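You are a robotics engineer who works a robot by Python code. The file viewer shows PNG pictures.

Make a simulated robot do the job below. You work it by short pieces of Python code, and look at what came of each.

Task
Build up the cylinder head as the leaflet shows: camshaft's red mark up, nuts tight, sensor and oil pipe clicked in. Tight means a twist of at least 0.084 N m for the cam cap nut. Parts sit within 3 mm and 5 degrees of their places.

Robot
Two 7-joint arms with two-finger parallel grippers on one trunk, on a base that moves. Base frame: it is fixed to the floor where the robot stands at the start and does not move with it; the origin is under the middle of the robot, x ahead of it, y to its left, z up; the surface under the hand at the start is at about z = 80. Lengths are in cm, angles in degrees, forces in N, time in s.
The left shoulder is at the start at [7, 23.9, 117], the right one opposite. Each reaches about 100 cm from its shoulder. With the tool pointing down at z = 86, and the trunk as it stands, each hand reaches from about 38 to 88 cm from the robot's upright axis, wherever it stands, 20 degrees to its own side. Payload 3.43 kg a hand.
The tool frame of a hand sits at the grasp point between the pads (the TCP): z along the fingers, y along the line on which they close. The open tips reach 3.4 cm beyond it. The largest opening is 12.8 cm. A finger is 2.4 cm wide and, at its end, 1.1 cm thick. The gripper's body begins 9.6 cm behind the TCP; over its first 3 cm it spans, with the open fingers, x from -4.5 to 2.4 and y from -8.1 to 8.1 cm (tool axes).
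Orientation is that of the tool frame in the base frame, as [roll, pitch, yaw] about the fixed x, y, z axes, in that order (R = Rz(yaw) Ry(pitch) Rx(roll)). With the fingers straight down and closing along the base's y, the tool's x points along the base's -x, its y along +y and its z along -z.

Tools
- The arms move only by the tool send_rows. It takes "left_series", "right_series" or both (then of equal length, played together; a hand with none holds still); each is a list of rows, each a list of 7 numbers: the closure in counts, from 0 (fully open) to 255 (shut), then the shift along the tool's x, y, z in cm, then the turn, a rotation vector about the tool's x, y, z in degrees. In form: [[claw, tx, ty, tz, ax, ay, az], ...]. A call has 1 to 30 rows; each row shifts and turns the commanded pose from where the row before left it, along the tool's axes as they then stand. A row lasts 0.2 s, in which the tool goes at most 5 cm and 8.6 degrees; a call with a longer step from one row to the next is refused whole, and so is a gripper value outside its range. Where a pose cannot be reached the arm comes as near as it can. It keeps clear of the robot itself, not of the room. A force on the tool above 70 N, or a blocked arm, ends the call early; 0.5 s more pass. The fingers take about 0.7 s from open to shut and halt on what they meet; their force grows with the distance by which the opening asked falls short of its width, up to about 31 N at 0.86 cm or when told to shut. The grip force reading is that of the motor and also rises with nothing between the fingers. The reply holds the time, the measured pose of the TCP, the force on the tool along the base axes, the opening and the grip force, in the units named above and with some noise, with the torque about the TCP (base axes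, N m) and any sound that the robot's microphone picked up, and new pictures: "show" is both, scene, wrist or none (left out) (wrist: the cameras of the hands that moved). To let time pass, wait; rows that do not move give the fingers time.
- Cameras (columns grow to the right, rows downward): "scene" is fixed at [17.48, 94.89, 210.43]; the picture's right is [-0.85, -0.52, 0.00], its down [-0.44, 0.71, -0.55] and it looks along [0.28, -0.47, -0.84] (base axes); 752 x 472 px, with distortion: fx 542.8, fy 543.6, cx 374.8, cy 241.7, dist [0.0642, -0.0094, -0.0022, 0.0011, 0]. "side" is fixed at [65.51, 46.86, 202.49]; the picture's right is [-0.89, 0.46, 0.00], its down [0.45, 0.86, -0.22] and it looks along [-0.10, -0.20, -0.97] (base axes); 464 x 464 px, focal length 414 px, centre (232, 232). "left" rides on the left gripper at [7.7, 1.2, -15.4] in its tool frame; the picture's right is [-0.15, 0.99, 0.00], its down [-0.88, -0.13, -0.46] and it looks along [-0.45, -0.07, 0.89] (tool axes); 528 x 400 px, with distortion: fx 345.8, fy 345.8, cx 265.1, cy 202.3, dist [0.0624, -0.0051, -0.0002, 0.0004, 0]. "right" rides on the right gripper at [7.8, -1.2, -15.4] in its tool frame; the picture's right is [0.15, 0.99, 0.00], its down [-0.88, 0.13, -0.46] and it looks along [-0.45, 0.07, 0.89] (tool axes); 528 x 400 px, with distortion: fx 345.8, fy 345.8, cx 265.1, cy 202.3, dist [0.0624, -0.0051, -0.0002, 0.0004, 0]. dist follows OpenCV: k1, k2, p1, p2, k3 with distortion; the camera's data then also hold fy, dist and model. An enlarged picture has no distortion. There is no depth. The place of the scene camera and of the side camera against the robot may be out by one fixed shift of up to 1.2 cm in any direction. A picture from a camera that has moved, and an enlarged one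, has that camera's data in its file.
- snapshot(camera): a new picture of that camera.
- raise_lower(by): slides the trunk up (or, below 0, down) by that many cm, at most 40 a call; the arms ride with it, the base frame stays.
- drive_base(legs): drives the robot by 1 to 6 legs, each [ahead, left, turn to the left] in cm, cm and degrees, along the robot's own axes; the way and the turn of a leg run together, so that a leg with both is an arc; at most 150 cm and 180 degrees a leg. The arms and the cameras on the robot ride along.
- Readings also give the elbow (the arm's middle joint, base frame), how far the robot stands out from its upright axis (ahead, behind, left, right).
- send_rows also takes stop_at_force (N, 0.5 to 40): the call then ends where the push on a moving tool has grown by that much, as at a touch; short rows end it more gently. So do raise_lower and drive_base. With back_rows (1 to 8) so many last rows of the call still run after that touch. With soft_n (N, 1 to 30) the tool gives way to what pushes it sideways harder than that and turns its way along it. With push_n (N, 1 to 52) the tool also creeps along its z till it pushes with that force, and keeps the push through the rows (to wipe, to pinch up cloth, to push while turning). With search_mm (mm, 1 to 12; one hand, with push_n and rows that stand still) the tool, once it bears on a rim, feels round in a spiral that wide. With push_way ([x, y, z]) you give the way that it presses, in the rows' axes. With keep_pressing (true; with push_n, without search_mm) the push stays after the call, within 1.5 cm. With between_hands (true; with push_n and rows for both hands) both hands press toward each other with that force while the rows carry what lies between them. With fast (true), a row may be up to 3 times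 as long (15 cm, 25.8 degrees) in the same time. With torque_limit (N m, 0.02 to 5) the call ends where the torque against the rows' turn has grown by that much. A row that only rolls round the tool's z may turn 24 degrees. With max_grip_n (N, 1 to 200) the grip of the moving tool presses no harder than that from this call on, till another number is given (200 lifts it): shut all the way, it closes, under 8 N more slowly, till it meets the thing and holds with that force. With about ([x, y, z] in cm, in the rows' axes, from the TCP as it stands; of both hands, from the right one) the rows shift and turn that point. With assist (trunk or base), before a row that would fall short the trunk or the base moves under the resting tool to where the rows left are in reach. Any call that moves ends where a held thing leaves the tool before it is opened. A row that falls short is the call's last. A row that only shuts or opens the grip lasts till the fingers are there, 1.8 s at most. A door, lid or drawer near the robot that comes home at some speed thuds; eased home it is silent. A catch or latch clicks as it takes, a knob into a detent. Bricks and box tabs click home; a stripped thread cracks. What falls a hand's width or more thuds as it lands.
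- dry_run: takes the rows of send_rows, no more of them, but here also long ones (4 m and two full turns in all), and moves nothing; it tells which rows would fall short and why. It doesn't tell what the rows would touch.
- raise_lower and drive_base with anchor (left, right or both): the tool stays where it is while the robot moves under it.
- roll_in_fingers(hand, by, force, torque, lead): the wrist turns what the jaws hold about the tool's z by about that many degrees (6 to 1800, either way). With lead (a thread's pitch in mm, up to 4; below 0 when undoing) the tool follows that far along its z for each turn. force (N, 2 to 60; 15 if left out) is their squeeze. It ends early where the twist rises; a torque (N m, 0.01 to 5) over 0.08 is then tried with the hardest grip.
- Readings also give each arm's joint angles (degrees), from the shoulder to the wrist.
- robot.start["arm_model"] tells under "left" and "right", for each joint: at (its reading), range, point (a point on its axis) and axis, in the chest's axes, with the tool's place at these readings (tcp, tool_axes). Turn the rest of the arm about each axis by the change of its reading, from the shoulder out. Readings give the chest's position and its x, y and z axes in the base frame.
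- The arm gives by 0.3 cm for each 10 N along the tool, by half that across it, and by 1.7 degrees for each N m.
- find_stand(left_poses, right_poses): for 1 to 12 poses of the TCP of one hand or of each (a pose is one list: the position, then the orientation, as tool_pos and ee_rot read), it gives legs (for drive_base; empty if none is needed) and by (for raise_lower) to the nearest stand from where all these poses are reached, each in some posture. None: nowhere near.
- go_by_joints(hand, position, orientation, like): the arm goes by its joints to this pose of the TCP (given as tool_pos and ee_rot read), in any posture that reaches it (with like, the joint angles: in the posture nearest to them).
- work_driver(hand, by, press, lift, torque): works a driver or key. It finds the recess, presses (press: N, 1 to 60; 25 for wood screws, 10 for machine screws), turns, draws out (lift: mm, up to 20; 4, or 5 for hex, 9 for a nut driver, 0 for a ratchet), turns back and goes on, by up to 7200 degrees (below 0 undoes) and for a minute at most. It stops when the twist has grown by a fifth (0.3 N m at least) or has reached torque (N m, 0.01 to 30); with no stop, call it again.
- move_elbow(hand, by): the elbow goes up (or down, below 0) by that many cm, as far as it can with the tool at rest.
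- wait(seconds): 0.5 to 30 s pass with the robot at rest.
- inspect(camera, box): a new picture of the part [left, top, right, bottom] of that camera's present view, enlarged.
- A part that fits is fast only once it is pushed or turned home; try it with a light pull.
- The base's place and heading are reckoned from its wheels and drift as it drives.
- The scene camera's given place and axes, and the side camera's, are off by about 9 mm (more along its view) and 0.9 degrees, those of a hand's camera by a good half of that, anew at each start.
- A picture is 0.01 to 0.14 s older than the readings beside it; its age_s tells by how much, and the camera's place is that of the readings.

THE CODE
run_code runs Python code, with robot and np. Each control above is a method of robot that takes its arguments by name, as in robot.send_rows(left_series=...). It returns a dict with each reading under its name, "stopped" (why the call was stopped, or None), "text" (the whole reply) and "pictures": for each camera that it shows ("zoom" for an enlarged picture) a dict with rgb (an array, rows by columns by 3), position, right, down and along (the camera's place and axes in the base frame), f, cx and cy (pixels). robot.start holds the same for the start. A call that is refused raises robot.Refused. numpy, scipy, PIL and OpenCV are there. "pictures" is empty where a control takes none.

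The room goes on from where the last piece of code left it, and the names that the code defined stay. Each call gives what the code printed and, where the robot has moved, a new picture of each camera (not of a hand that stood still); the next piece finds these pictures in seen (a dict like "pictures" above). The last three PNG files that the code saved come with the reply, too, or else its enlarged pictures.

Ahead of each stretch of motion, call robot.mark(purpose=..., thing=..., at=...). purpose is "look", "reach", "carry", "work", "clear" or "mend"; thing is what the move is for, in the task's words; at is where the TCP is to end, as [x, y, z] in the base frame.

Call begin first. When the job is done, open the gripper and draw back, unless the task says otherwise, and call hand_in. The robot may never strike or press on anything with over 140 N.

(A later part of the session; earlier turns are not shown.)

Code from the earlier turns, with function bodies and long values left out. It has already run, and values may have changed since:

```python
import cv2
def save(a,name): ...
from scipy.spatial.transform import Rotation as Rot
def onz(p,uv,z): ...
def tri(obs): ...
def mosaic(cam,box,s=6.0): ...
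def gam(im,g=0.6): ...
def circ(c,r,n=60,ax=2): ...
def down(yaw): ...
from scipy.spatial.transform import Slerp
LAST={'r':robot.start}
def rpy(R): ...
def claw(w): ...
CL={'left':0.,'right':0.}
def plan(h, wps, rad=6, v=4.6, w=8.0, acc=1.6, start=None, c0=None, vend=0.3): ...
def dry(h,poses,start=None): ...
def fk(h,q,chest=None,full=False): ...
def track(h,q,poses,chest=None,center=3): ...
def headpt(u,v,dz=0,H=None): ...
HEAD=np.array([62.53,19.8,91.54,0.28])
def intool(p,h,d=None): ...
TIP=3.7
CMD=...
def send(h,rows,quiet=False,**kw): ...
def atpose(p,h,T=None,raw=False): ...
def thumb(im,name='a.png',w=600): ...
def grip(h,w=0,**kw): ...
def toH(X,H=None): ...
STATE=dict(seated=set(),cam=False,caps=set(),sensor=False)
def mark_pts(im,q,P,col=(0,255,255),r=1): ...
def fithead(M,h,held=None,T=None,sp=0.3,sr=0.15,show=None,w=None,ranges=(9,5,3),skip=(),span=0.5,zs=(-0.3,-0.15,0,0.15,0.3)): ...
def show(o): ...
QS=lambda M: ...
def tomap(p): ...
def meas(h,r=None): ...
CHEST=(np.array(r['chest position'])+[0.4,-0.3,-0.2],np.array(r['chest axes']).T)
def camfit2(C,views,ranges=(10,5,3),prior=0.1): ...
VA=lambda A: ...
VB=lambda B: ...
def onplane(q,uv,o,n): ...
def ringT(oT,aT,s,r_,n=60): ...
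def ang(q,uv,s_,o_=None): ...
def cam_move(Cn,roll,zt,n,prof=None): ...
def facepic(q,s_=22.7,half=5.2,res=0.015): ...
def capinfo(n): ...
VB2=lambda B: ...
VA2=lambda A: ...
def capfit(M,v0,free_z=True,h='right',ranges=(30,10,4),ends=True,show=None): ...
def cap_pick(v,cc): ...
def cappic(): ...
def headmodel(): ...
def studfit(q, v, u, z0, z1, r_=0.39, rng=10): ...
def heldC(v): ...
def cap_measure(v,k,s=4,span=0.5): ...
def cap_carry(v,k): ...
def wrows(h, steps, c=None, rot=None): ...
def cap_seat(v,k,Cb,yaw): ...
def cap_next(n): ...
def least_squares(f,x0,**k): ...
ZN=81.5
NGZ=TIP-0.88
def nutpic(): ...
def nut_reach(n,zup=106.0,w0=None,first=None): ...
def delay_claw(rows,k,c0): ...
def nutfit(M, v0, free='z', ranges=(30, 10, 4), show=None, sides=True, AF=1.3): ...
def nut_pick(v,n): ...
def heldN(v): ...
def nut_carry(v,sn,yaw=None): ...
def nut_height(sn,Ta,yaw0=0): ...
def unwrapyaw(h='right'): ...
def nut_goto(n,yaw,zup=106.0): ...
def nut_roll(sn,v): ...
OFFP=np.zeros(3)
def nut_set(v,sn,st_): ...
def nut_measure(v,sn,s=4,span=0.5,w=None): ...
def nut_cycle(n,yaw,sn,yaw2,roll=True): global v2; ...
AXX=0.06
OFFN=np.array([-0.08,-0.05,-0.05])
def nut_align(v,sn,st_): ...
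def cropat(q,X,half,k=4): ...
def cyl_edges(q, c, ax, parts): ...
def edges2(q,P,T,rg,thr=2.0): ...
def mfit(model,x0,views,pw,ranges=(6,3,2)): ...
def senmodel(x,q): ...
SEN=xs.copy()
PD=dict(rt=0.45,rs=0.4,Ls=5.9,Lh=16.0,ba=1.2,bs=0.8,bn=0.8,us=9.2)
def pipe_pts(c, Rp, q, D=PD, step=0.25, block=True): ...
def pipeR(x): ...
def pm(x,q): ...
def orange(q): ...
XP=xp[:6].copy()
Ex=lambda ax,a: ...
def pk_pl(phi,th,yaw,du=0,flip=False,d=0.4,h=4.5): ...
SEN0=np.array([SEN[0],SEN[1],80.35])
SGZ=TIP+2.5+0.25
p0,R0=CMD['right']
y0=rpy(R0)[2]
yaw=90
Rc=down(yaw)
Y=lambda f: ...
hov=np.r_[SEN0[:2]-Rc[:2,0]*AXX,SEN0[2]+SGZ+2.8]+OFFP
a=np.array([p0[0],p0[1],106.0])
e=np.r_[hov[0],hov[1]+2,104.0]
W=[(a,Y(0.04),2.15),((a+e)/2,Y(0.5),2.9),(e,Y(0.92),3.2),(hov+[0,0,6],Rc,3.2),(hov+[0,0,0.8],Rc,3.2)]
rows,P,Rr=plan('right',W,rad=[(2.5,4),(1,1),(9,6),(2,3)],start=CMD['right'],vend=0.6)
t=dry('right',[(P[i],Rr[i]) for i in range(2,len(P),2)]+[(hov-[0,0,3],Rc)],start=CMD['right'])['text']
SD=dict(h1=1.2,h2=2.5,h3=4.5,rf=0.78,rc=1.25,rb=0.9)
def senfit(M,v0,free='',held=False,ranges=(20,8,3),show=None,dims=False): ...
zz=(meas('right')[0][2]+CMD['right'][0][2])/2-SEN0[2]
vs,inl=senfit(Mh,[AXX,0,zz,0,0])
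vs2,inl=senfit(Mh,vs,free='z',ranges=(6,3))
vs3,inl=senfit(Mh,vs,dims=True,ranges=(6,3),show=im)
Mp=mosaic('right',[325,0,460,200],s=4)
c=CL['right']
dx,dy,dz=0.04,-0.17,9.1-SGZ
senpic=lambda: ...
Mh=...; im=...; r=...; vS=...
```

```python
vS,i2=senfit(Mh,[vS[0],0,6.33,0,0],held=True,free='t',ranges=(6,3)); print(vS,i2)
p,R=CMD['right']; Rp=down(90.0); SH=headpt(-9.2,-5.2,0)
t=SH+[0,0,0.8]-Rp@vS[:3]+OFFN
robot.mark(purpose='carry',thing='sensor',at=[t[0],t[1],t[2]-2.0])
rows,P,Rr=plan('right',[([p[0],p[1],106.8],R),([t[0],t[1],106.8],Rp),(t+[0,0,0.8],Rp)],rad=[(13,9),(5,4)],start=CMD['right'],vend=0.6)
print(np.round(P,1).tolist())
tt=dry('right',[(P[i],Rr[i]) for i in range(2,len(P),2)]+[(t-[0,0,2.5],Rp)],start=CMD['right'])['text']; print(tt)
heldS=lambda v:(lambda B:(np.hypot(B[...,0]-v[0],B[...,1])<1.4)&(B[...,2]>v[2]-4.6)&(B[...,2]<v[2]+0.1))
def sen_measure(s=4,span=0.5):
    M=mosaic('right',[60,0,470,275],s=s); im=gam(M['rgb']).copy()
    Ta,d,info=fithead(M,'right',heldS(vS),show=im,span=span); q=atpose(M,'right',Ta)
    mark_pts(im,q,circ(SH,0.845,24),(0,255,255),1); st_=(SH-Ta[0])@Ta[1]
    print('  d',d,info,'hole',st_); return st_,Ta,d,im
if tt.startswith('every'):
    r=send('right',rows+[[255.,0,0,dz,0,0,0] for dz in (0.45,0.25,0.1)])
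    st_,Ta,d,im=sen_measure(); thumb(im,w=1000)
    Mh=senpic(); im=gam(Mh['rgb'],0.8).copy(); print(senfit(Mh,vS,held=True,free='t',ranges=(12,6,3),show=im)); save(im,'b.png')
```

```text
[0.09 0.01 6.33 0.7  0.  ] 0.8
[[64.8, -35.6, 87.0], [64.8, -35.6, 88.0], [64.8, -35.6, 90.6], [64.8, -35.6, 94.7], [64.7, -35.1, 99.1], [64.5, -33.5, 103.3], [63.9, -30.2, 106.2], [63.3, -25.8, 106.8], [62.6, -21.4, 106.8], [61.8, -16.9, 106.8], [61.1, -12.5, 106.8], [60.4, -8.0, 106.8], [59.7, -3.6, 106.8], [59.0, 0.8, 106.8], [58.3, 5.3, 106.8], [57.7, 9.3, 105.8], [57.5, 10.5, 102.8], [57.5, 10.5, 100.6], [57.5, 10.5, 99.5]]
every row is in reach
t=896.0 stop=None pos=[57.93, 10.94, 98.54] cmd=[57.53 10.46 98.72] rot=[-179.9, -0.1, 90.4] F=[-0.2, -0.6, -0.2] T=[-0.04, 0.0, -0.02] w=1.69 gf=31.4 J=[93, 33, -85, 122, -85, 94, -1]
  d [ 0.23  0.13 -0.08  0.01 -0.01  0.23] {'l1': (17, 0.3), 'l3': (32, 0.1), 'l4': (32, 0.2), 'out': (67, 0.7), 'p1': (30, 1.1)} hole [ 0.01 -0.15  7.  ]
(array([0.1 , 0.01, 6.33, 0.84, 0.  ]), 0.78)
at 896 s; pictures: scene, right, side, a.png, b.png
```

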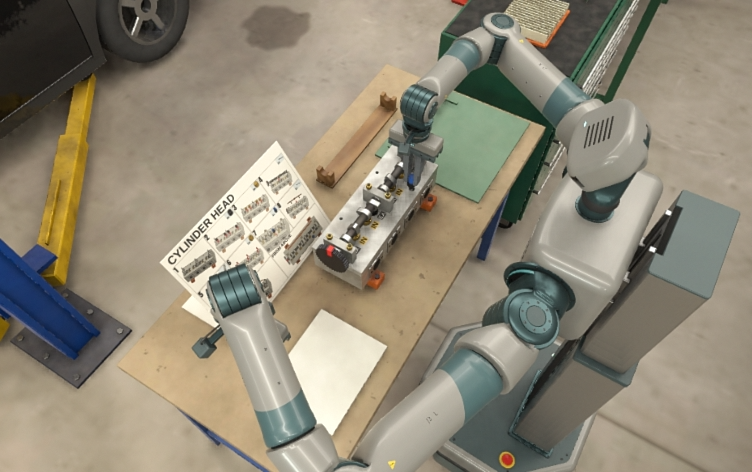

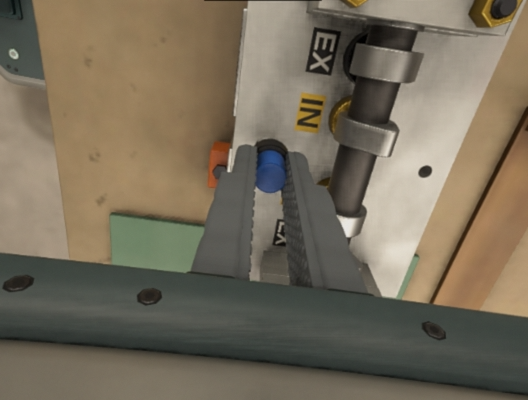

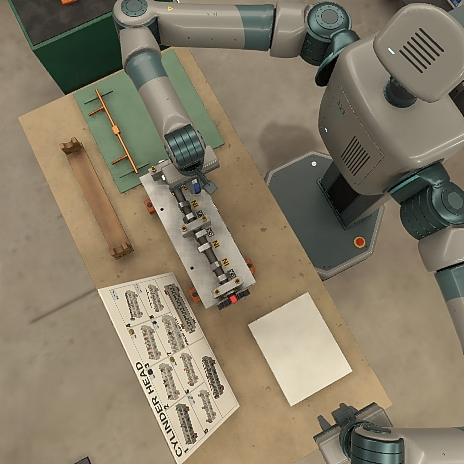

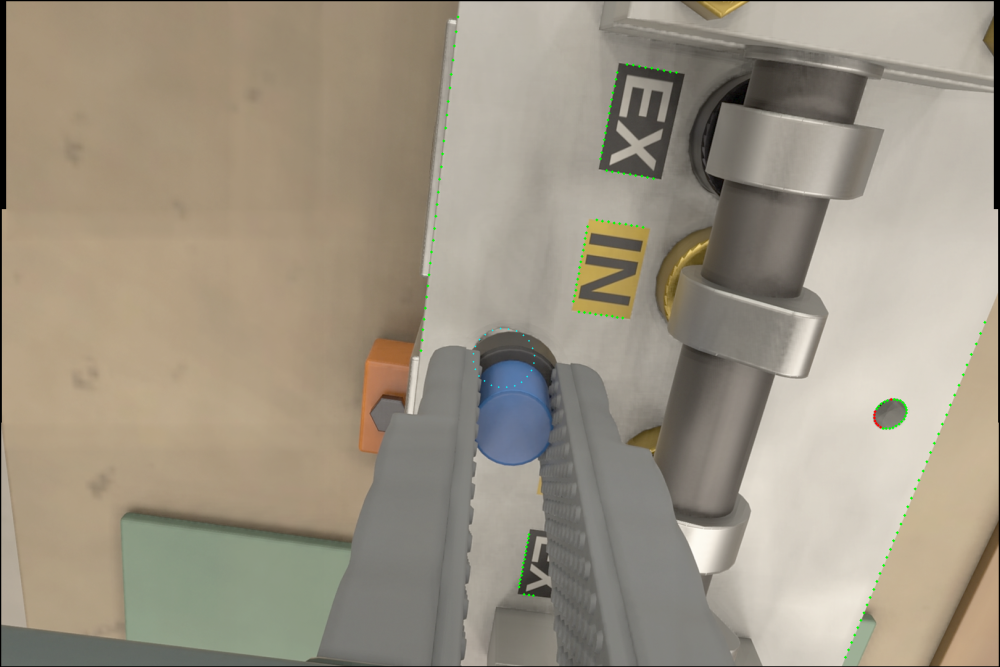

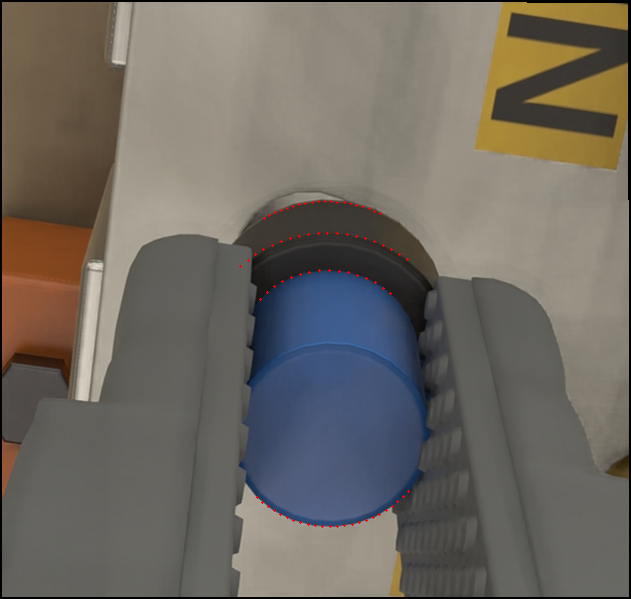

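```python
dx,dy=st_[0]-0.08,st_[1]-0.0
r=send('right',[[255.,dx*.6,dy*.6,0.2,0,0,0],[255.,dx*.4,dy*.4,0.2,0,0,0]])
st_,Ta,d,im=sen_measure(s=3,span=0.4); thumb(im,w=600)
```

```text
t=896.8 stop=None pos=[57.59, 10.76, 98.22] cmd=[57.38 10.39 98.32] rot=[-179.9, -0.1, 90.4] F=[0.1, 0.2, -0.4] T=[-0.01, -0.03, -0.02] w=1.69 gf=30.7 J=[92, 33, -85, 122, -85, 94, -1]
  d [ 0.18  0.05 -0.08  0.   -0.    0.2 ] {'l1': (9, 0.2), 'l3': (32, 0.3), 'l4': (32, 0.2), 'out': (59, 0.5), 'p1': (30, 0.6)} hole [0.16 0.06 6.6 ]
at 897 s; pictures: scene, right, side, a.png
```

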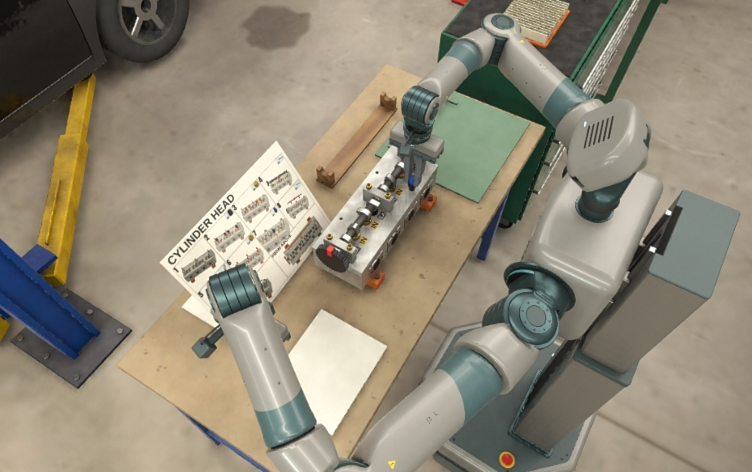

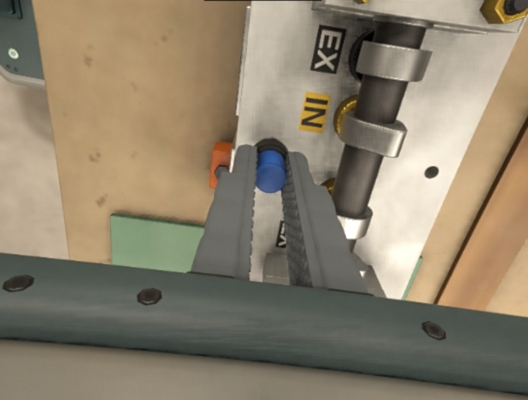

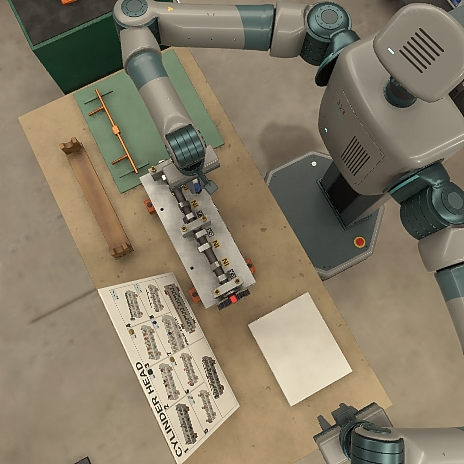

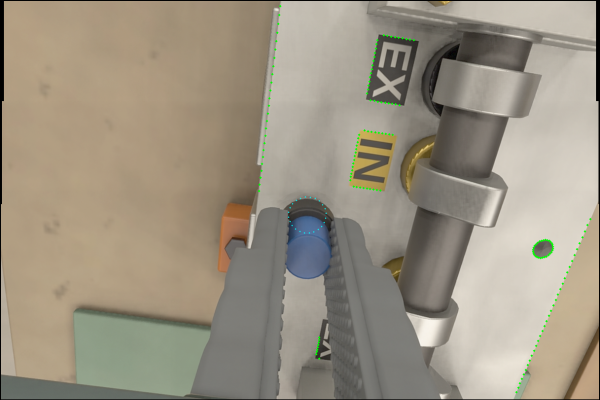

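```python
p=CMD['right'][0]; robot.mark(purpose='work',thing='sensor',at=[p[0],p[1],p[2]-1.5])
r=send('right',[[255.,0.05,0.04,0.08,0,0,0]]+[[255.,0,0,0.17,0,0,0]]*9,stop_at_force=6); print(r['text'])
st_,Ta,d,im=sen_measure(s=3,span=0.4); Mh=senpic(); im=gam(Mh['rgb'],0.8).copy(); vv=senfit(Mh,vS,held=True,free='t',ranges=(12,6,3),show=im); print(vv,'into',vS[2]-st_[2]); thumb(im,w=500)
```

```text
t=899.1 stop=None pos=[57.64, 10.81, 96.7] cmd=[57.42 10.44 96.71] rot=[-180.0, -0.1, 90.4] F=[0.4, -2.7, 2.6] T=[-0.03, -0.04, -0.01] w=1.69 gf=31.0 J=[91, 33, -86, 123, -87, 94, -1]
   >> heard: snap
t: 899.1
left_tool_pos: [55.29, 73.72, 112.17]
left_ee_rot: [-179.9, 0.1, 90.2]
left_ft_force: [-0.6, 0.7, 0.3]
left_wrist_torque: [0.01, -0.03, 0.01]
left_grip_width: 4.16
left_finger_force: 0.0
left_joint angles: [108.0, 78.4, -80.8, 107.8, 102.5, -114.1, -57.2]
left_elbow: [27.6, 87.49, 121.27]
right_tool_pos: [57.64, 10.81, 96.7]
right_ee_rot: [-180.0, -0.1, 90.4]
right_ft_force: [0.4, -2.7, 2.6]
right_wrist_torque: [-0.03, -0.04, -0.01]
right_grip_width: 1.69
right_finger_force: 31.0
right_joint angles: [90.7, 33.4, -85.6, 122.8, -87.1, 93.5, -1.1]
right_elbow: [53.56, -22.93, 118.1]
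right joints allow a turn about the tool's z of: [170.0, -170.0]
trunk travel left (down, up): [-65.4, 28.6]
robot x, y, heading: [9.15, 22.33, -0.1]
stands out: [55.0, 29.9, 72.7, 51.5]
chest position: [9.6, 22.16, 117.31]
chest axes: [[1.0, -0.0042, -0.0034], [0.0042, 1.0, -0.0012], [0.0034, 0.0012, 1.0]]
heard: snap
  d [ 0.14  0.03 -0.02 -0.   -0.01  0.22] {'l1': (10, 0.4), 'l3': (46, 0.2), 'l4': (46, 0.2), 'out': (47, 0.5), 'p1': (30, 0.7)} hole [0.14 0.05 5.05]
(array([0.12, 0.01, 6.33, 0.52, 0.  ]), 0.9) into 1.27806717946949
at 899 s; pictures: scene, right, side, a.png
```

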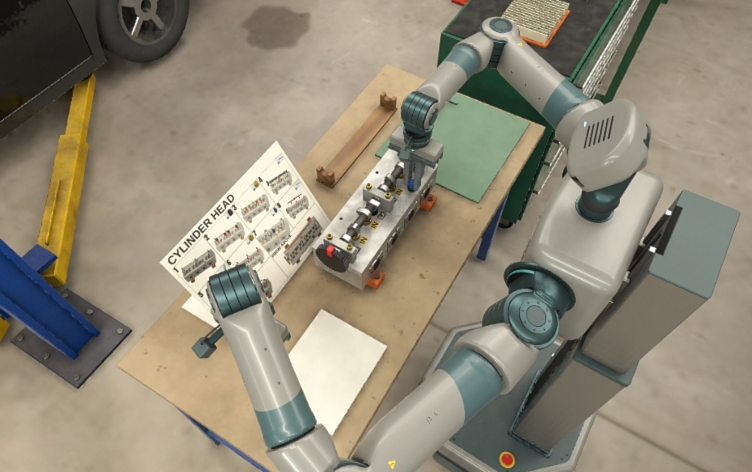

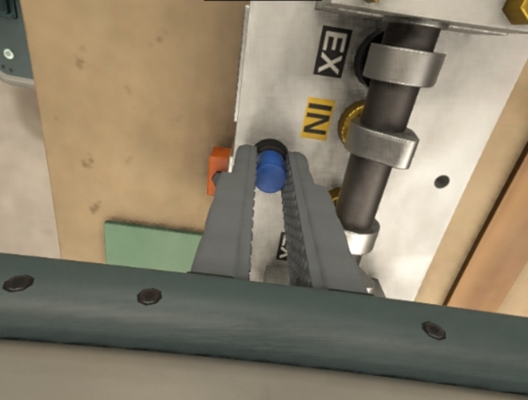

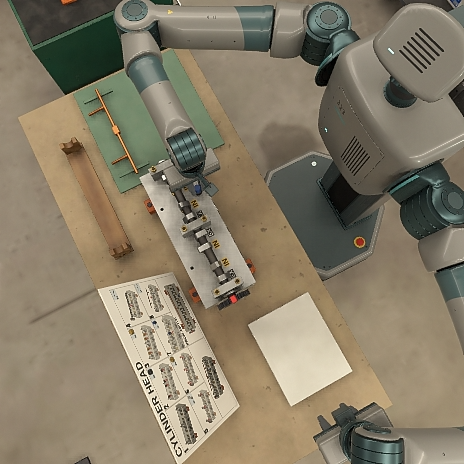

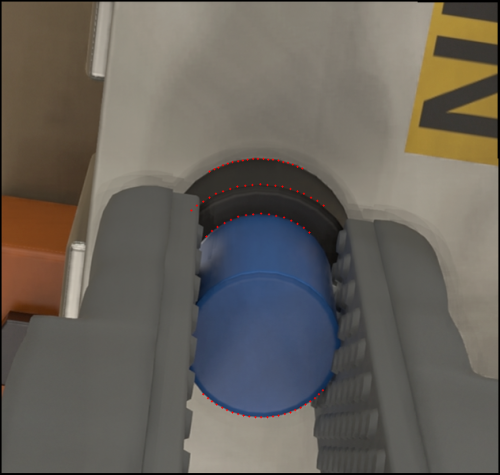

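```python
r=send('right',[[255.,0,0,-0.05,0,0,0]]*4+[[255.,0,0,0,0,0,0]]*3); 
st2,Ta,d,im=sen_measure(s=3,span=0.3); Mh=senpic(); vv2=senfit(Mh,vS,held=True,free='t',ranges=(12,6,3)); print(vv2,'into',vS[2]-st2[2]); thumb(im,w=300)
```

```text
t=900.6 stop=None pos=[57.73, 10.71, 96.67] cmd=[57.42 10.44 96.91] rot=[-180.0, -0.1, 90.4] F=[3.3, 1.5, -6.6] T=[0.02, -0.07, -0.02] w=1.69 gf=30.6 J=[91, 34, -86, 123, -87, 94, -1]
  d [ 0.18 -0.   -0.28  0.   -0.02  0.23] {'l1': (10, 0.2), 'l3': (46, 0.2), 'l4': (46, 0.2), 'out': (49, 0.5), 'p1': (30, 0.8)} hole [0.17 0.01 4.99]
(array([0.12, 0.01, 6.33, 0.47, 0.  ]), 0.86) into 1.3362038136244356
at 901 s; pictures: scene, side, a.png
```

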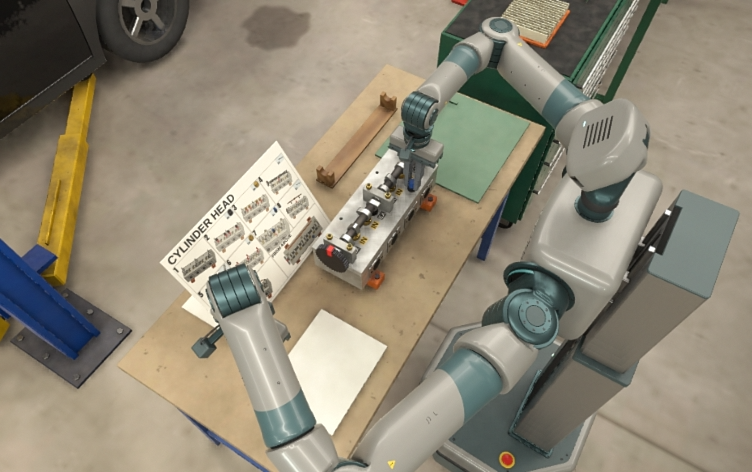

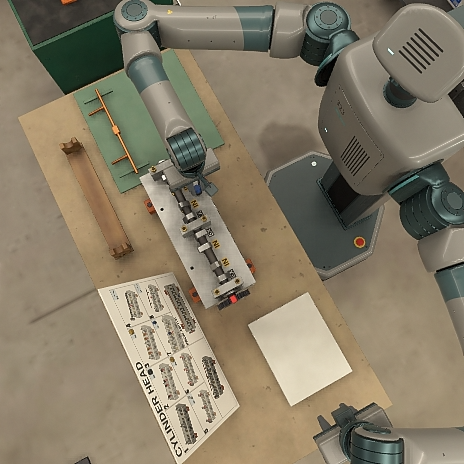

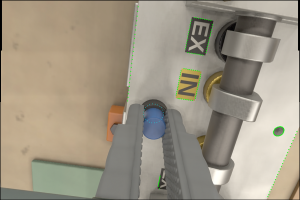

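```python
STATE['sensor']=True
Ca=QS(mosaic('scene',[360,0,660,200],s=3)); Cb=QS(mosaic('side',[0,0,230,280],s=3))
save(gam(Ca['rgb']),'a.png'); save(gam(Cb['rgb']),'b.png')
```

```text
at 901 s; pictures: a.png, b.png
```

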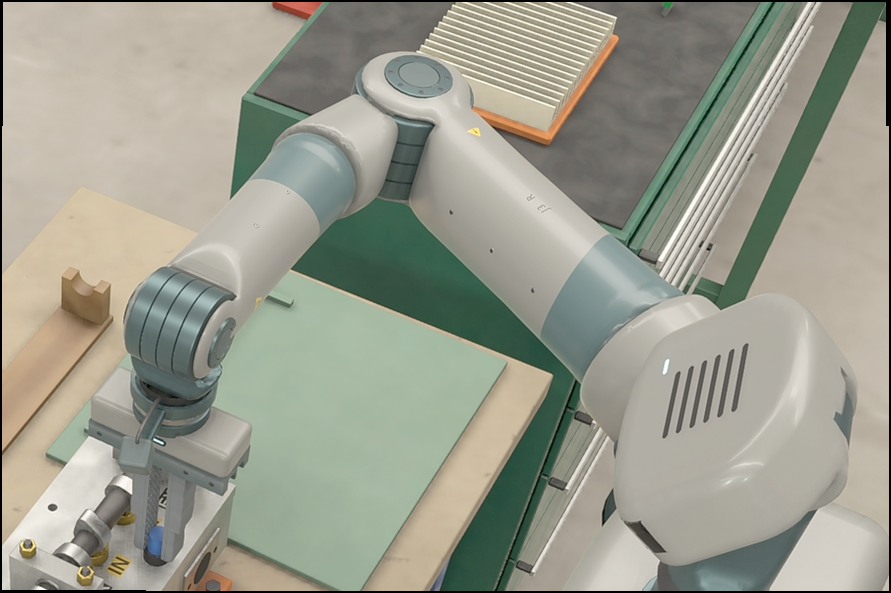

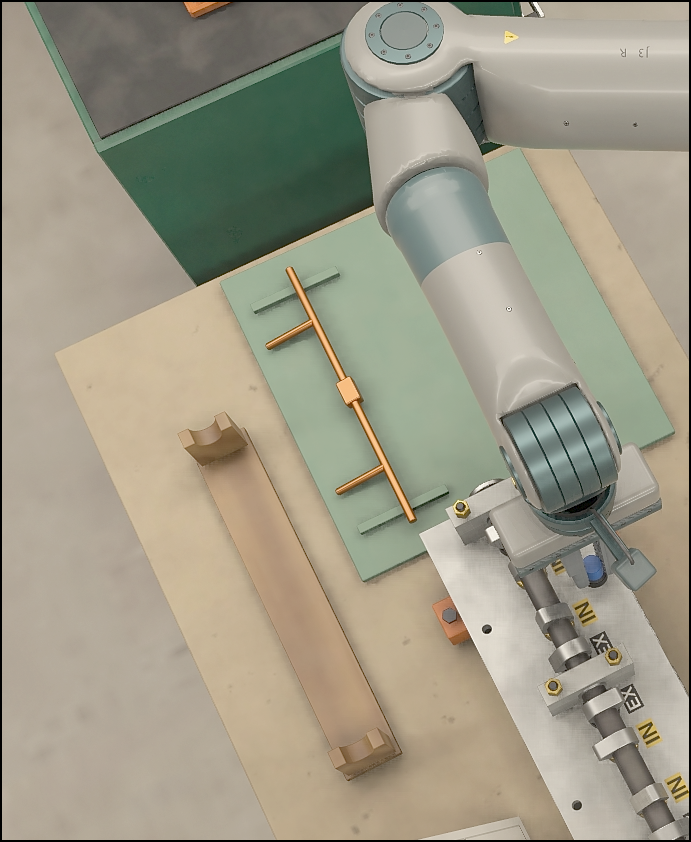

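```python
cab,e=tri([(Ca,(243,97)),(Cb,(98,151))]); print('cabinet corner',cab,e, 'other',onz(Ca,(625,238),cab[2]) )
print('cradle',tri([(Ca,(70,268)),(Cb,(178,430))]),tri([(Ca,(110,284)),(Cb,(229,412))]))
TH=54; Rp0=pipeR(XP)
Rk=Rp0@Ex('x',TH)@down(90); cor=XP[:3]+Rp0[:,1]*0.3-Rp0[:,2]*0.76; pk=cor-Rk@[-1.2+AXX,0,TIP]
cT=(XP[:3]-pk)@Rk; RT=Rk.T@Rp0; print('pick',pk,rpy(Rk),'block in tool',cT)
Rf=Ex('z',HEAD[3])@Ex('y',90); Rl=Rf@RT.T; pl=lambda h,dv=0,du=0:headpt(du,5.9+dv,h)-Rl@cT; print('place',pl(4.3),rpy(Rl))
CHEST=(tomap(np.array(LAST['r']['chest position'])),np.array(LAST['r']['chest axes']).T) if False else CHEST
q0=np.array(LAST['r']['right_joint angles']); p0,R0=CMD['right']
poses=[(np.r_[p0[:2],106],R0),(np.r_[pk[:2],103],Rk),(pk,Rk),(pk+[0,0,10],Rk),(pl(10.5,2,-30),Rl),(pl(10.5,2,-8),Rl),(pl(4.3),Rl)]
for (q,e,m,el),(p,R) in zip(track('right',q0,poses),poses):
    pts=fk('right',q,None,True)[2]; print(q,e,m,'elbow',el,'wrist',pts[5].round(0))
print(dry('right',poses,start=CMD['right'])['text'])
```

```text
cabinet corner [ 82.2  -52.71  91.16] [np.float64(0.0055238736402353555), np.float64(0.005523873640211939)] other [[ 36.62 -53.23  91.16]]
cradle (array([ 87.94, -24.71,  84.64]), [np.float64(0.21167981528740681), np.float64(0.21167981528737428)]) (array([ 82.32, -23.52,  85.88]), [np.float64(0.07105510275083751), np.float64(0.07105510275083665)])
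pick [ 71.11 -24.45  83.87] [-166.71  -53.35   79.15] block in tool [-0.7   0.    3.01]
place [70.99 17.9  95.94] [-90.    0.   36.5]
[103.  32. -84. 120. -74.  96.  -1.] 0.0 19 elbow [ 54. -23. 125.] wrist [ 57.  11. 129.]
[ 83.  62. -75.  60. -42. 100. -81.] 0.0 15 elbow [ 40. -39. 114.] wrist [ 73. -44. 117.]
[ 67.  56. -79.  50. -42.  91. -99.] 0.0 18 elbow [ 41. -36. 106.] wrist [ 73. -43.  98.]
[ 75.  61. -78.  58. -42.  94. -90.] 0.0 21 elbow [ 40. -38. 111.] wrist [ 73. -44. 108.]
[  81.   34. -101.   24.   -2.  115.  -19.] 14.1 0 elbow [ 54. -24. 110.] wrist [ 85. -33. 103.]
[ 81.  27. -97.  51.  -2. 103. -14.] 11.44 0 elbow [ 56. -19. 110.] wrist [ 87.  -9. 102.]
[ 76.  22. -96.  54.  -6.  94. -17.] 0.0 16 elbow [ 56. -16. 106.] wrist [85. -1. 96.]
right hand would fall short: row 5, 6 (row 5: joint 6 at its end (1 is at the shoulder); short by 8.5 cm and 47.0 degrees; another posture of the arm reaches the last pose; with assist the robot looks for a place from which the rows are in reach)
at 901 s; pictures: scene, side
```

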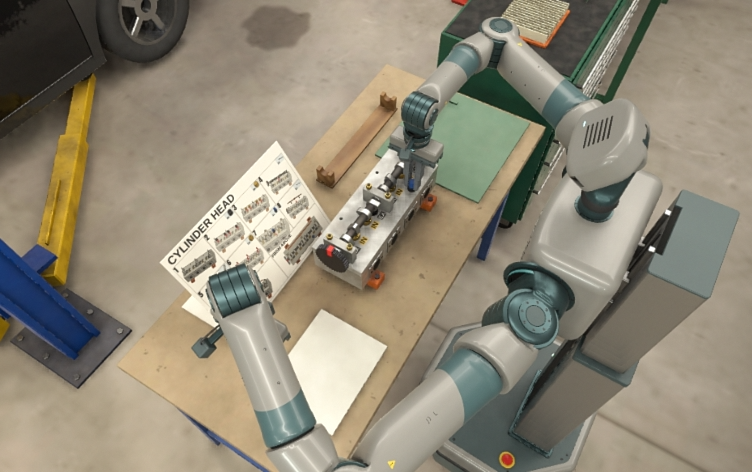

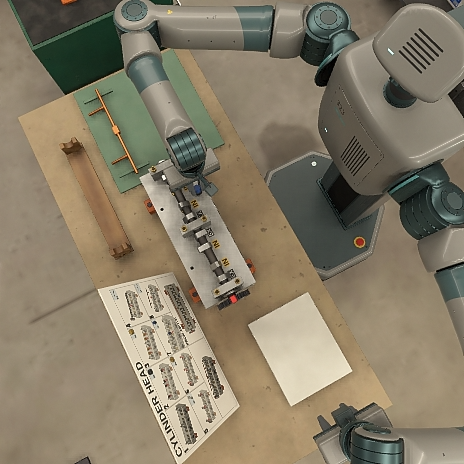

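```python
def boxpts(lo,hi,st=0.8):
    g=[np.linspace(a,b,max(2,int((b-a)/st)+1)) for a,b in zip(lo,hi)]; return np.array(np.meshgrid(*g)).reshape(3,-1).T
def handpts(w):
    H={}
    H['fingers']=np.vstack([boxpts([-1.15,w/2,0.3],[1.25,w/2+1.1,TIP],0.5)*[1,s,1] for s in (1,-1)]+[boxpts([-1.4,w/2,-9.6],[1.5,w/2+2.3,0.3])*[1,s,1] for s in (1,-1)])
    H['body']=np.vstack([boxpts([-4.5,-8.1,-16],[2.6,8.1,-9.3],1.2),boxpts([-7,-4,-20],[5,4,-12],1.5),boxpts([5,-3.5,-19],[10.5,1,-13],1.2),boxpts([-5.5,-5.5,-31],[5.5,5.5,-18],1.5)]); return H
pipeP=np.vstack([boxpts([-.4,-16,-.4],[.4,16,.4])]+[boxpts([0,s*9.2-.37,-.37],[5.85,s*9.2+.37,.37],0.5) for s in (1,-1)])
def dbox(P,lo,hi): return np.linalg.norm(np.maximum(np.maximum(np.array(lo)-P,P-np.array(hi)),0),axis=1).min()
def clear(P):
    A=toH(P); lf=np.array([15.3,0,26.0]); lf/=np.linalg.norm(lf); Q=P-[74.2,25.7,80]; Ll=np.c_[Q@lf,Q[:,1],Q@[lf[2],0,-lf[0]]]
    return dict(head=dbox(A,[-7.6,-20.6,-12],[7.6,20.6,0]),top=dbox(A,[-4.4,-21,0],[4.4,23.2,7.4]),leaf=dbox(Ll,[0,0,0],[30.5,45,8]),cradle=dbox(P,[81.5,-26,80],[89,16,86.5]),cab=dbox(P,[36,-120,0],[82.5,-52.7,91.2]),mat=P[:,2].min()-80.3)
def report(P,Rr,w,withpipe=True,every=1):
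    H=handpts(w); HP=np.vstack(list(H.values()))
    for p,R in list(zip(P,Rr))[::every]:
        a=clear(p+HP@R.T); s='%s hand %s'%(p.round(1),{k:round(float(v),1) for k,v in a.items() if v<6})
        if withpipe: b=clear(p+(cT+pipeP@RT.T)@R.T); s+=' pipe %s'%{k:round(float(v),1) for k,v in b.items() if v<6}
        print(s)
sl=Slerp([0,1],Rot.from_matrix([Rk,Rl])); Rf_=lambda f:sl(f).as_matrix()
def carry_wps(c0,cend):
    at=lambda c,f:(np.array(c,float)-Rf_(f)@cT,Rf_(f))
    return [at(c0+[0,0,6],0.0),at([70.8,-20,101.5],0.15),at([70.3,-2,103],0.55),at([cend[0]+0.5,cend[1]-2,102.5],0.96),at(cend+[0,0,1.8],1),at(cend+[0,0,0.8],1)]
cend=headpt(0,5.9,5.85+0.8)
rowsC,PC,RC=plan('right',carry_wps(XP[:3],cend),rad=[(2,3),(8,7),(6,6),(5,1.5),(1,0.4)],start=(pk,Rk),vend=0.6)
report(PC,RC,1.6)
poses=[(np.r_[p0[:2],106],R0),(np.r_[pk[:2],103],Rk),(pk,Rk)]+list(zip(PC[2::2],RC[2::2]))+[(pl(3.8),Rl)]
for (q,e,m,el),(p,R) in zip(track('right',q0,poses),poses): print(q,e,m,'elbow',el)
print(dry('right',poses,start=CMD['right'])['text']); report([pl(3.8),pl(4.5)],[Rl,Rl],2.6); report([pk],[Rk],2.8,False)
```

```text
[ 71.1 -24.5  83.9] hand {'cradle': 6.0, 'cab': 4.4, 'mat': 0.2} pipe {'head': 5.7, 'cradle': 4.8, 'mat': 0.1}
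[ 71.1 -24.5  84.9] hand {'cab': 5.3, 'mat': 1.3} pipe {'head': 5.7, 'cradle': 4.8, 'mat': 1.1}
[ 71.1 -24.5  87.5] hand {'mat': 3.9} pipe {'head': 5.7, 'cradle': 4.8, 'mat': 3.7}
[ 71.2 -24.1  91.5] hand {} pipe {'head': 5.4, 'cradle': 5.2}
[ 71.3 -23.4  96. ] hand {} pipe {'head': 5.0, 'top': 5.2}
[ 71.5 -22.1 100.2] hand {} pipe {'top': 4.2}
[ 71.7 -19.3 102.9] hand {} pipe {'top': 3.3}
[ 71.8 -16.  103.9] hand {} pipe {'top': 3.8}
[ 71.9 -11.8 104.1] hand {} pipe {'top': 4.1}
[ 72.   -7.4 104.2] hand {'top': 5.6} pipe {'top': 4.3}
[ 72.1  -3.  104.2] hand {'top': 3.7} pipe {'top': 4.2}
[ 72.    1.4 103.9] hand {'top': 3.3} pipe {'top': 3.7}
[ 71.8   5.9 103.5] hand {'top': 2.8} pipe {'head': 5.5, 'top': 3.1}
[ 71.7  10.4 103.1] hand {'top': 2.4} pipe {'head': 5.2, 'top': 2.5}
[ 71.5  13.8 102.7] hand {'head': 4.9, 'top': 2.1} pipe {'head': 5.0, 'top': 2.0}
[ 71.3  16.4 101.8] hand {'head': 3.8, 'top': 1.4} pipe {'head': 4.2, 'top': 1.6}
[ 71.   17.7 100.2] hand {'head': 2.5, 'top': 0.8, 'cradle': 5.6} pipe {'head': 2.7, 'top': 1.2}
[71.  17.9 99.1] hand {'head': 2.5, 'top': 0.7, 'cradle': 4.5} pipe {'head': 1.6, 'top': 1.1}
[103.  32. -84. 120. -74.  96.  -1.] 0.0 19 elbow [ 54. -23. 125.]
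[ 83.  62. -75.  60. -42. 100. -81.] 0.0 15 elbow [ 40. -39. 114.]
[ 67.  56. -79.  50. -42.  91. -99.] 0.0 18 elbow [ 41. -36. 106.]
[ 70.  58. -79.  54. -42.  92. -96.] 0.0 23 elbow [ 40. -37. 108.]
[ 78.  59. -79.  56. -41.  98. -84.] 0.0 17 elbow [ 41. -38. 112.]
[ 85.  56. -81.  58. -38. 104. -68.] 0.0 11 elbow [ 43. -36. 114.]
[ 86.  49. -84.  59. -32. 104. -51.] 0.0 11 elbow [ 47. -33. 115.]
[ 85.  42. -87.  60. -24. 102. -36.] 0.0 12 elbow [ 50. -29. 114.]
[ 83.  35. -88.  61. -17.  98. -24.] 0.0 15 elbow [ 53. -25. 112.]
[ 80.  28. -89.  59. -10.  94. -13.] 0.0 19 elbow [ 55. -20. 109.]
[ 77.  24. -89.  58.  -8.  92. -11.] 0.0 23 elbow [ 56. -17. 107.]
[ 73.  22. -90.  53. -10.  94. -14.] 0.0 21 elbow [ 56. -16. 104.]
every row is in reach
[71.  17.9 95.4] hand {'head': 0.2, 'top': 0.7, 'cradle': 0.8} pipe {'head': 0.0, 'top': 1.1}
[71.  17.9 96.1] hand {'head': 0.9, 'top': 0.7, 'cradle': 1.5} pipe {'head': 0.0, 'top': 1.1}
[ 71.1 -24.5  83.9] hand {'cradle': 6.0, 'cab': 4.4, 'mat': 0.2}
at 901 s; pictures: scene, side
```

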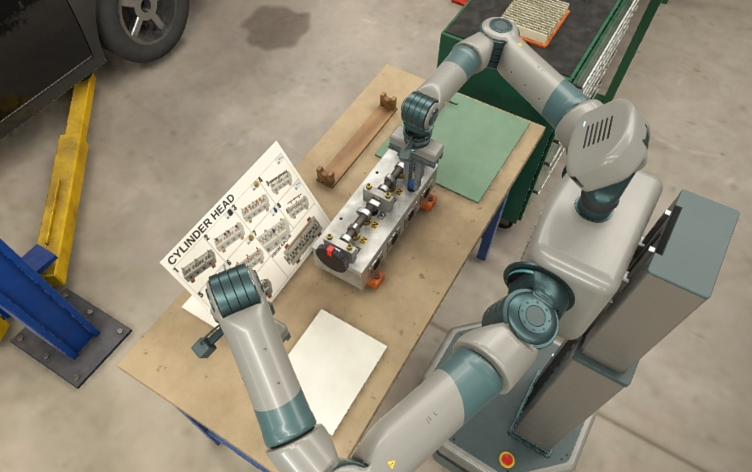

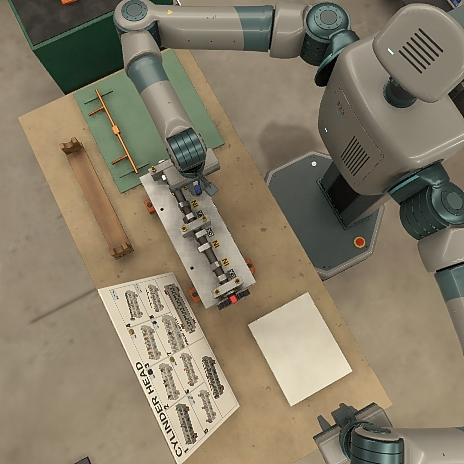

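```python
p0,R0=CMD['right']; robot.mark(purpose='clear',thing='sensor',at=[p0[0],p0[1],105.0])
r=send('right',[[255.,0,0,0.15,0,0,0],[claw(2.8),0,0,0,0,0,0]])
p0,R0=CMD['right']; s2=Slerp([0,1],Rot.from_matrix([R0,Rk])); G=lambda f:s2(f).as_matrix()
hov=pk+np.array([-0.1,0,2.4])
W=[(np.r_[p0[:2],106.5],G(0.0)),([65,-9,106],G(0.45)),([hov[0],hov[1]+1,99],G(0.9)),(hov+[0,0,5],Rk),(hov+[0,0,0.8],Rk)]
rows,P,Rr=plan('right',W,rad=[(3,5),(5,5),(7,4),(2,2)],start=CMD['right'],vend=0.6)
for r_ in rows: r_[0]=CL['right']
report(P,Rr,2.8,False)
t=dry('right',[(P[i],Rr[i]) for i in range(2,len(P),2)]+[(pk,Rk)],start=CMD['right'])['text']; print(t,len(rows))
```

```text
t=901.5 stop=None pos=[57.69, 10.88, 96.86] cmd=[57.42 10.44 96.76] rot=[-180.0, -0.1, 90.4] F=[0.3, 0.1, -0.3] T=[-0.01, -0.03, -0.01] w=2.87 gf=0.1 J=[91, 33, -86, 123, -87, 94, -1]
[57.4 10.4 96.8] hand {'head': 1.4, 'top': 0.0}
[57.4 10.4 97.8] hand {'head': 2.4, 'top': 0.0}
[ 57.4  10.4 100.3] hand {'head': 5.0, 'top': 0.0}
[ 57.5  10.4 104.2] hand {'top': 1.5}
[ 58.7   7.2 106.3] hand {'top': 3.5}
[ 60.3   3.1 106.3] hand {'top': 3.4}
[ 61.9  -1.1 106.2] hand {'top': 3.2}
[ 63.5  -5.2 106.1] hand {'top': 4.2}
[ 65.1  -9.2 105.4] hand {}
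[ 66.7 -13.1 104. ] hand {}
[ 68.3 -16.8 102.2] hand {}
[ 69.7 -20.4 100.2] hand {}
[ 70.8 -23.1  97.4] hand {}
[ 71.  -24.2  93.4] hand {}
[ 71.  -24.4  90.3] hand {}
[ 71.  -24.5  88.2] hand {'mat': 4.5}
[ 71.  -24.5  87.1] hand {'mat': 3.4}
every row is in reach 16
at 901 s; pictures: scene, right, side
```

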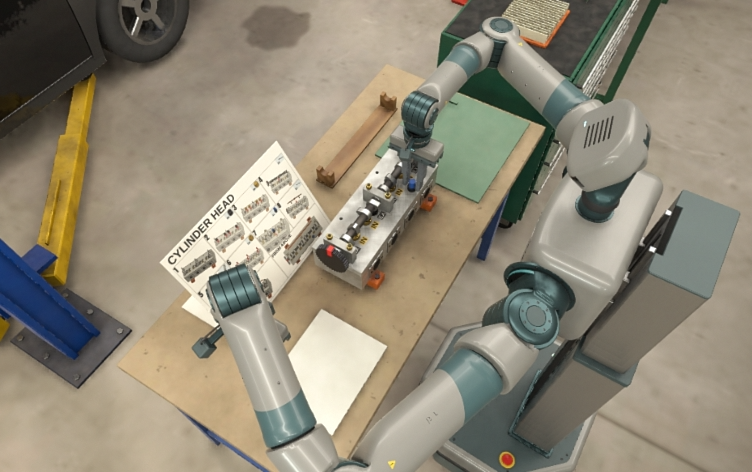

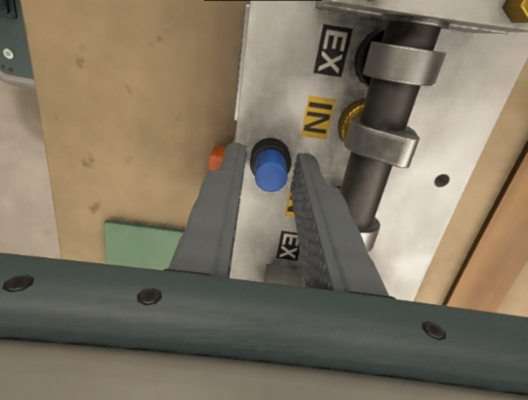

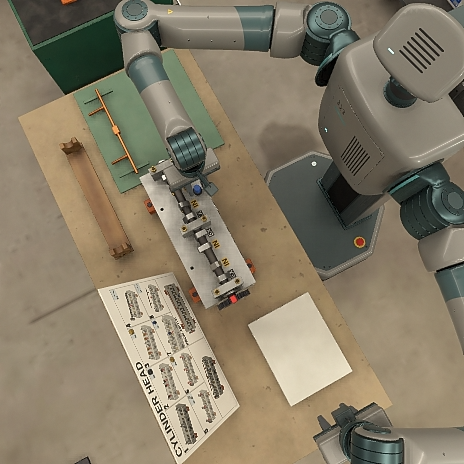

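```python
robot.mark(purpose='reach',thing='oil pipe',at=pk.tolist())
up=Rk.T@np.array([0,0,1.]); c=CL['right']
r=send('right',rows+[[c]+list(map(float,-up*dz))+[0,0,0] for dz in (0.45,0.25,0.1)])
Mh=mosaic('right',[150,20,420,290],s=4); save(gam(Mh['rgb'],0.8),'a.png')
```

```text
t=906.5 stop=None pos=[71.33, -23.86, 86.1] cmd=[ 71.01 -24.45  86.27] rot=[-166.5, -53.4, 79.2] F=[-0.5, 0.0, 0.1] T=[0.01, -0.01, 0.02] w=2.87 gf=0.0 J=[64, 55, -69, 49, -48, 95, -97]
at 907 s; pictures: scene, right, side, a.png
```

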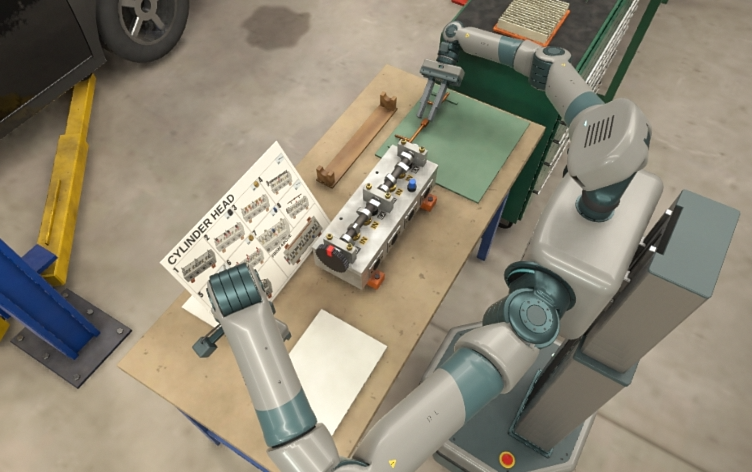

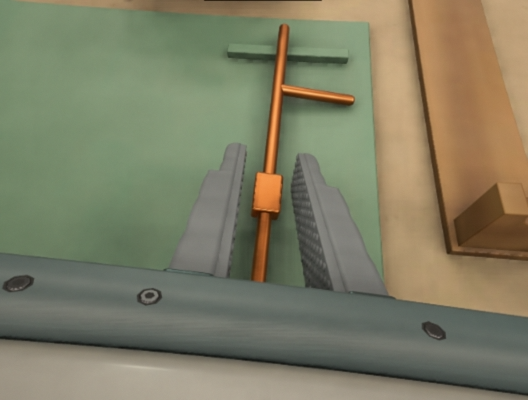

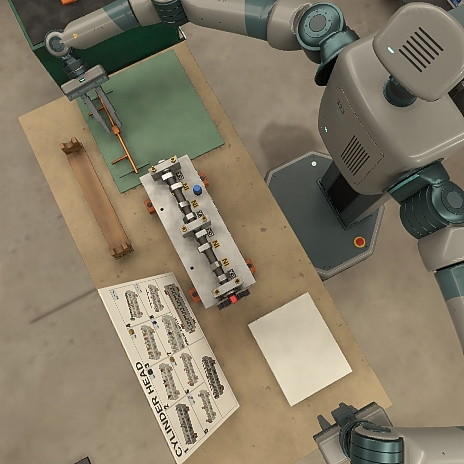

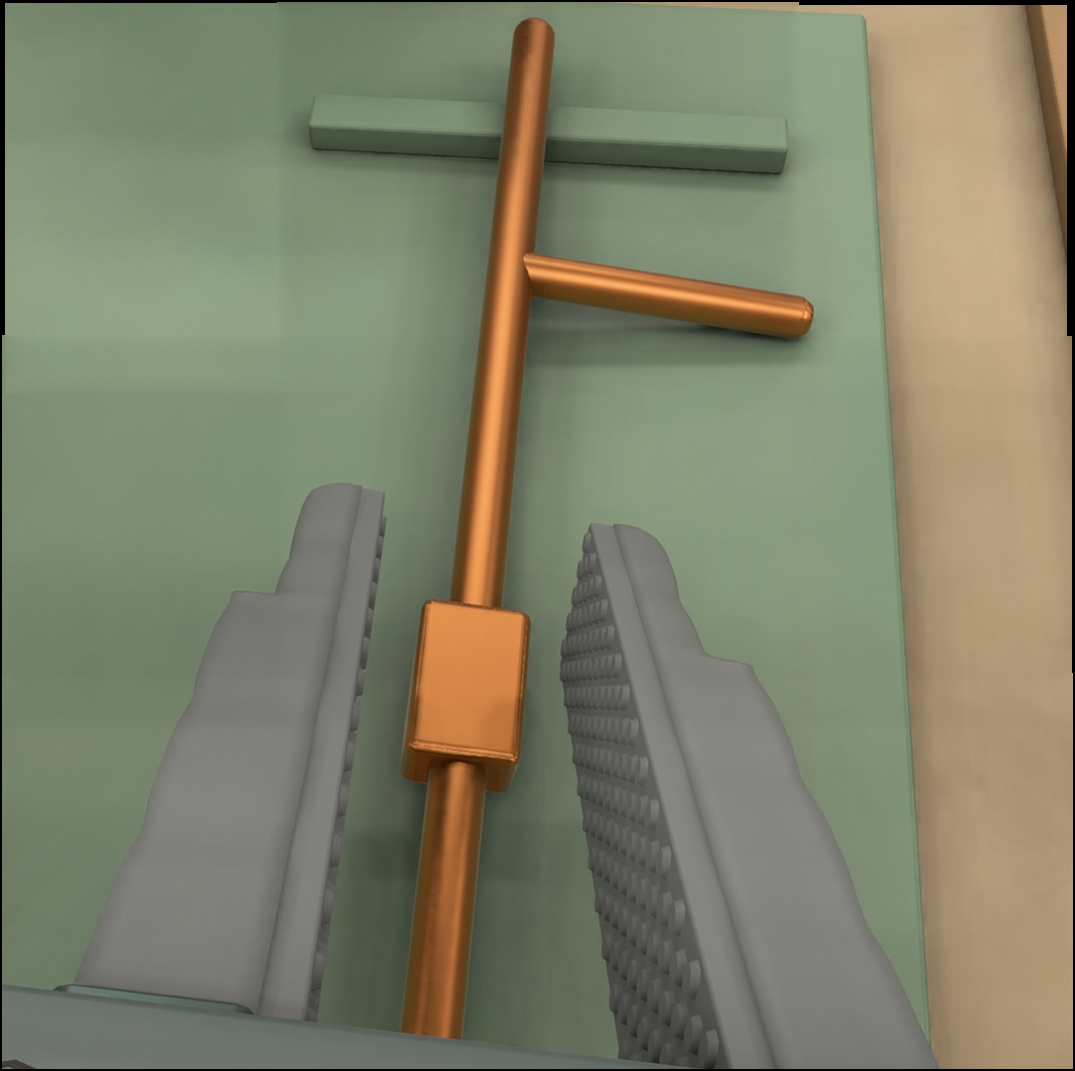

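```python
def orange2(q,lo=0.0,hi=0.16):
    o=dict(q); im=q['rgb'].astype(np.float32); y=np.clip((im[...,0]-im[...,1])/(im[...,0]+im[...,1]+10)+0.03,lo,hi)*1500
    o['_s']=cv2.GaussianBlur(np.repeat(y[...,None],3,2).astype(np.float32),(0,0),0.9); return o
def fing_occ(P,cam,w):
    d=cam-P; L=np.linalg.norm(d,axis=1)[:,None]; S=P[:,None,:]+(d/L)[:,None,:]*np.minimum(np.arange(0,30,0.15)[None,:,None],L[:,:,None]-1)
    x,y,z=S[...,0],abs(S[...,1]),S[...,2]; th=np.where(z>0.3,1.35,2.3)
    return ((abs(x)<1.45)&(y>w/2-0.12)&(y<w/2+th)&(z<TIP+0.1)&(z>-10)).any(1)|((z<-9.2)&(x<2.8)&(y<9)).any(1)
def pipe_intool(M,c0,R0,w,dims=False,pw=(0.5,0.5,0.5,0.3,0.3,0.3),ranges=(18,8,3),show=None,lo=0.0,hi=0.16):
    q=orange2(intool(M,'right'),lo,hi); P,T,l=pipe_pts(c0,R0,q); keep=~fing_occ(P,q['position'],w)
    if w<2: keep&=(l!='b')|(abs(P[:,1])<0.7)
    Rof=lambda x:R0@Rot.from_rotvec(x[3:6],degrees=True).as_matrix()
    dk=['rt','rs','Ls','Lh','ba','bs','bn']
    def model(x,q):
        D=dict(PD)
        if dims: D.update(zip(dk,x[6:]))
        P,T,l=pipe_pts(x[:3],Rof(x),q,D); 
        if len(P)!=len(keep): P,T,l=pipe_pts(x[:3],Rof(x),q,D,block=False); P0,T0,l0=pipe_pts(c0,R0,q); P=np.vstack([P,P0[l0=='b']]); T=np.vstack([T,T0[l0=='b']])
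        return P[keep],T[keep]
    x,inl=mfit(model,np.r_[c0,0,0,0,[PD[k] for k in dk] if dims else []],[q],list(pw)+([0.5]*7 if dims else []),ranges=ranges)
    if show is not None: mark_pts(show,q,model(x,q)[0],(0,0,255),1)
    return x[:3],Rof(x),x[3:],inl
pa=(meas('right')[0]+CMD['right'][0])/2; Ra=CMD['right'][1]; c0=(XP[:3]-pa)@Ra; R0_=Ra.T@Rp0; print('by arm',c0,(XP[:3]-meas('right')[0])@meas('right')[1])
im=gam(Mh['rgb'],0.8).copy()
c1,R1,x,inl=pipe_intool(Mh,c0,R0_,2.87); print(c1,x,inl)
c2,R2,x,inl=pipe_intool(Mh,c0,R0_,2.87,dims=True,pw=(60,5,60,20,0.3,20),show=im); print(c2,x,inl)
save(im,'a.png')
```

```text
by arm [-2.6   0.39  4.29] [-2.58  0.38  4.19]
[-2.75  0.11  1.43] [2.79 0.06 0.07] 0.94
[-2.55  0.23  4.3 ] [ 0.   -0.31 -0.15  0.44 -0.    5.84 16.68  0.88  0.92  0.65] 0.98
at 907 s; pictures: a.png
```

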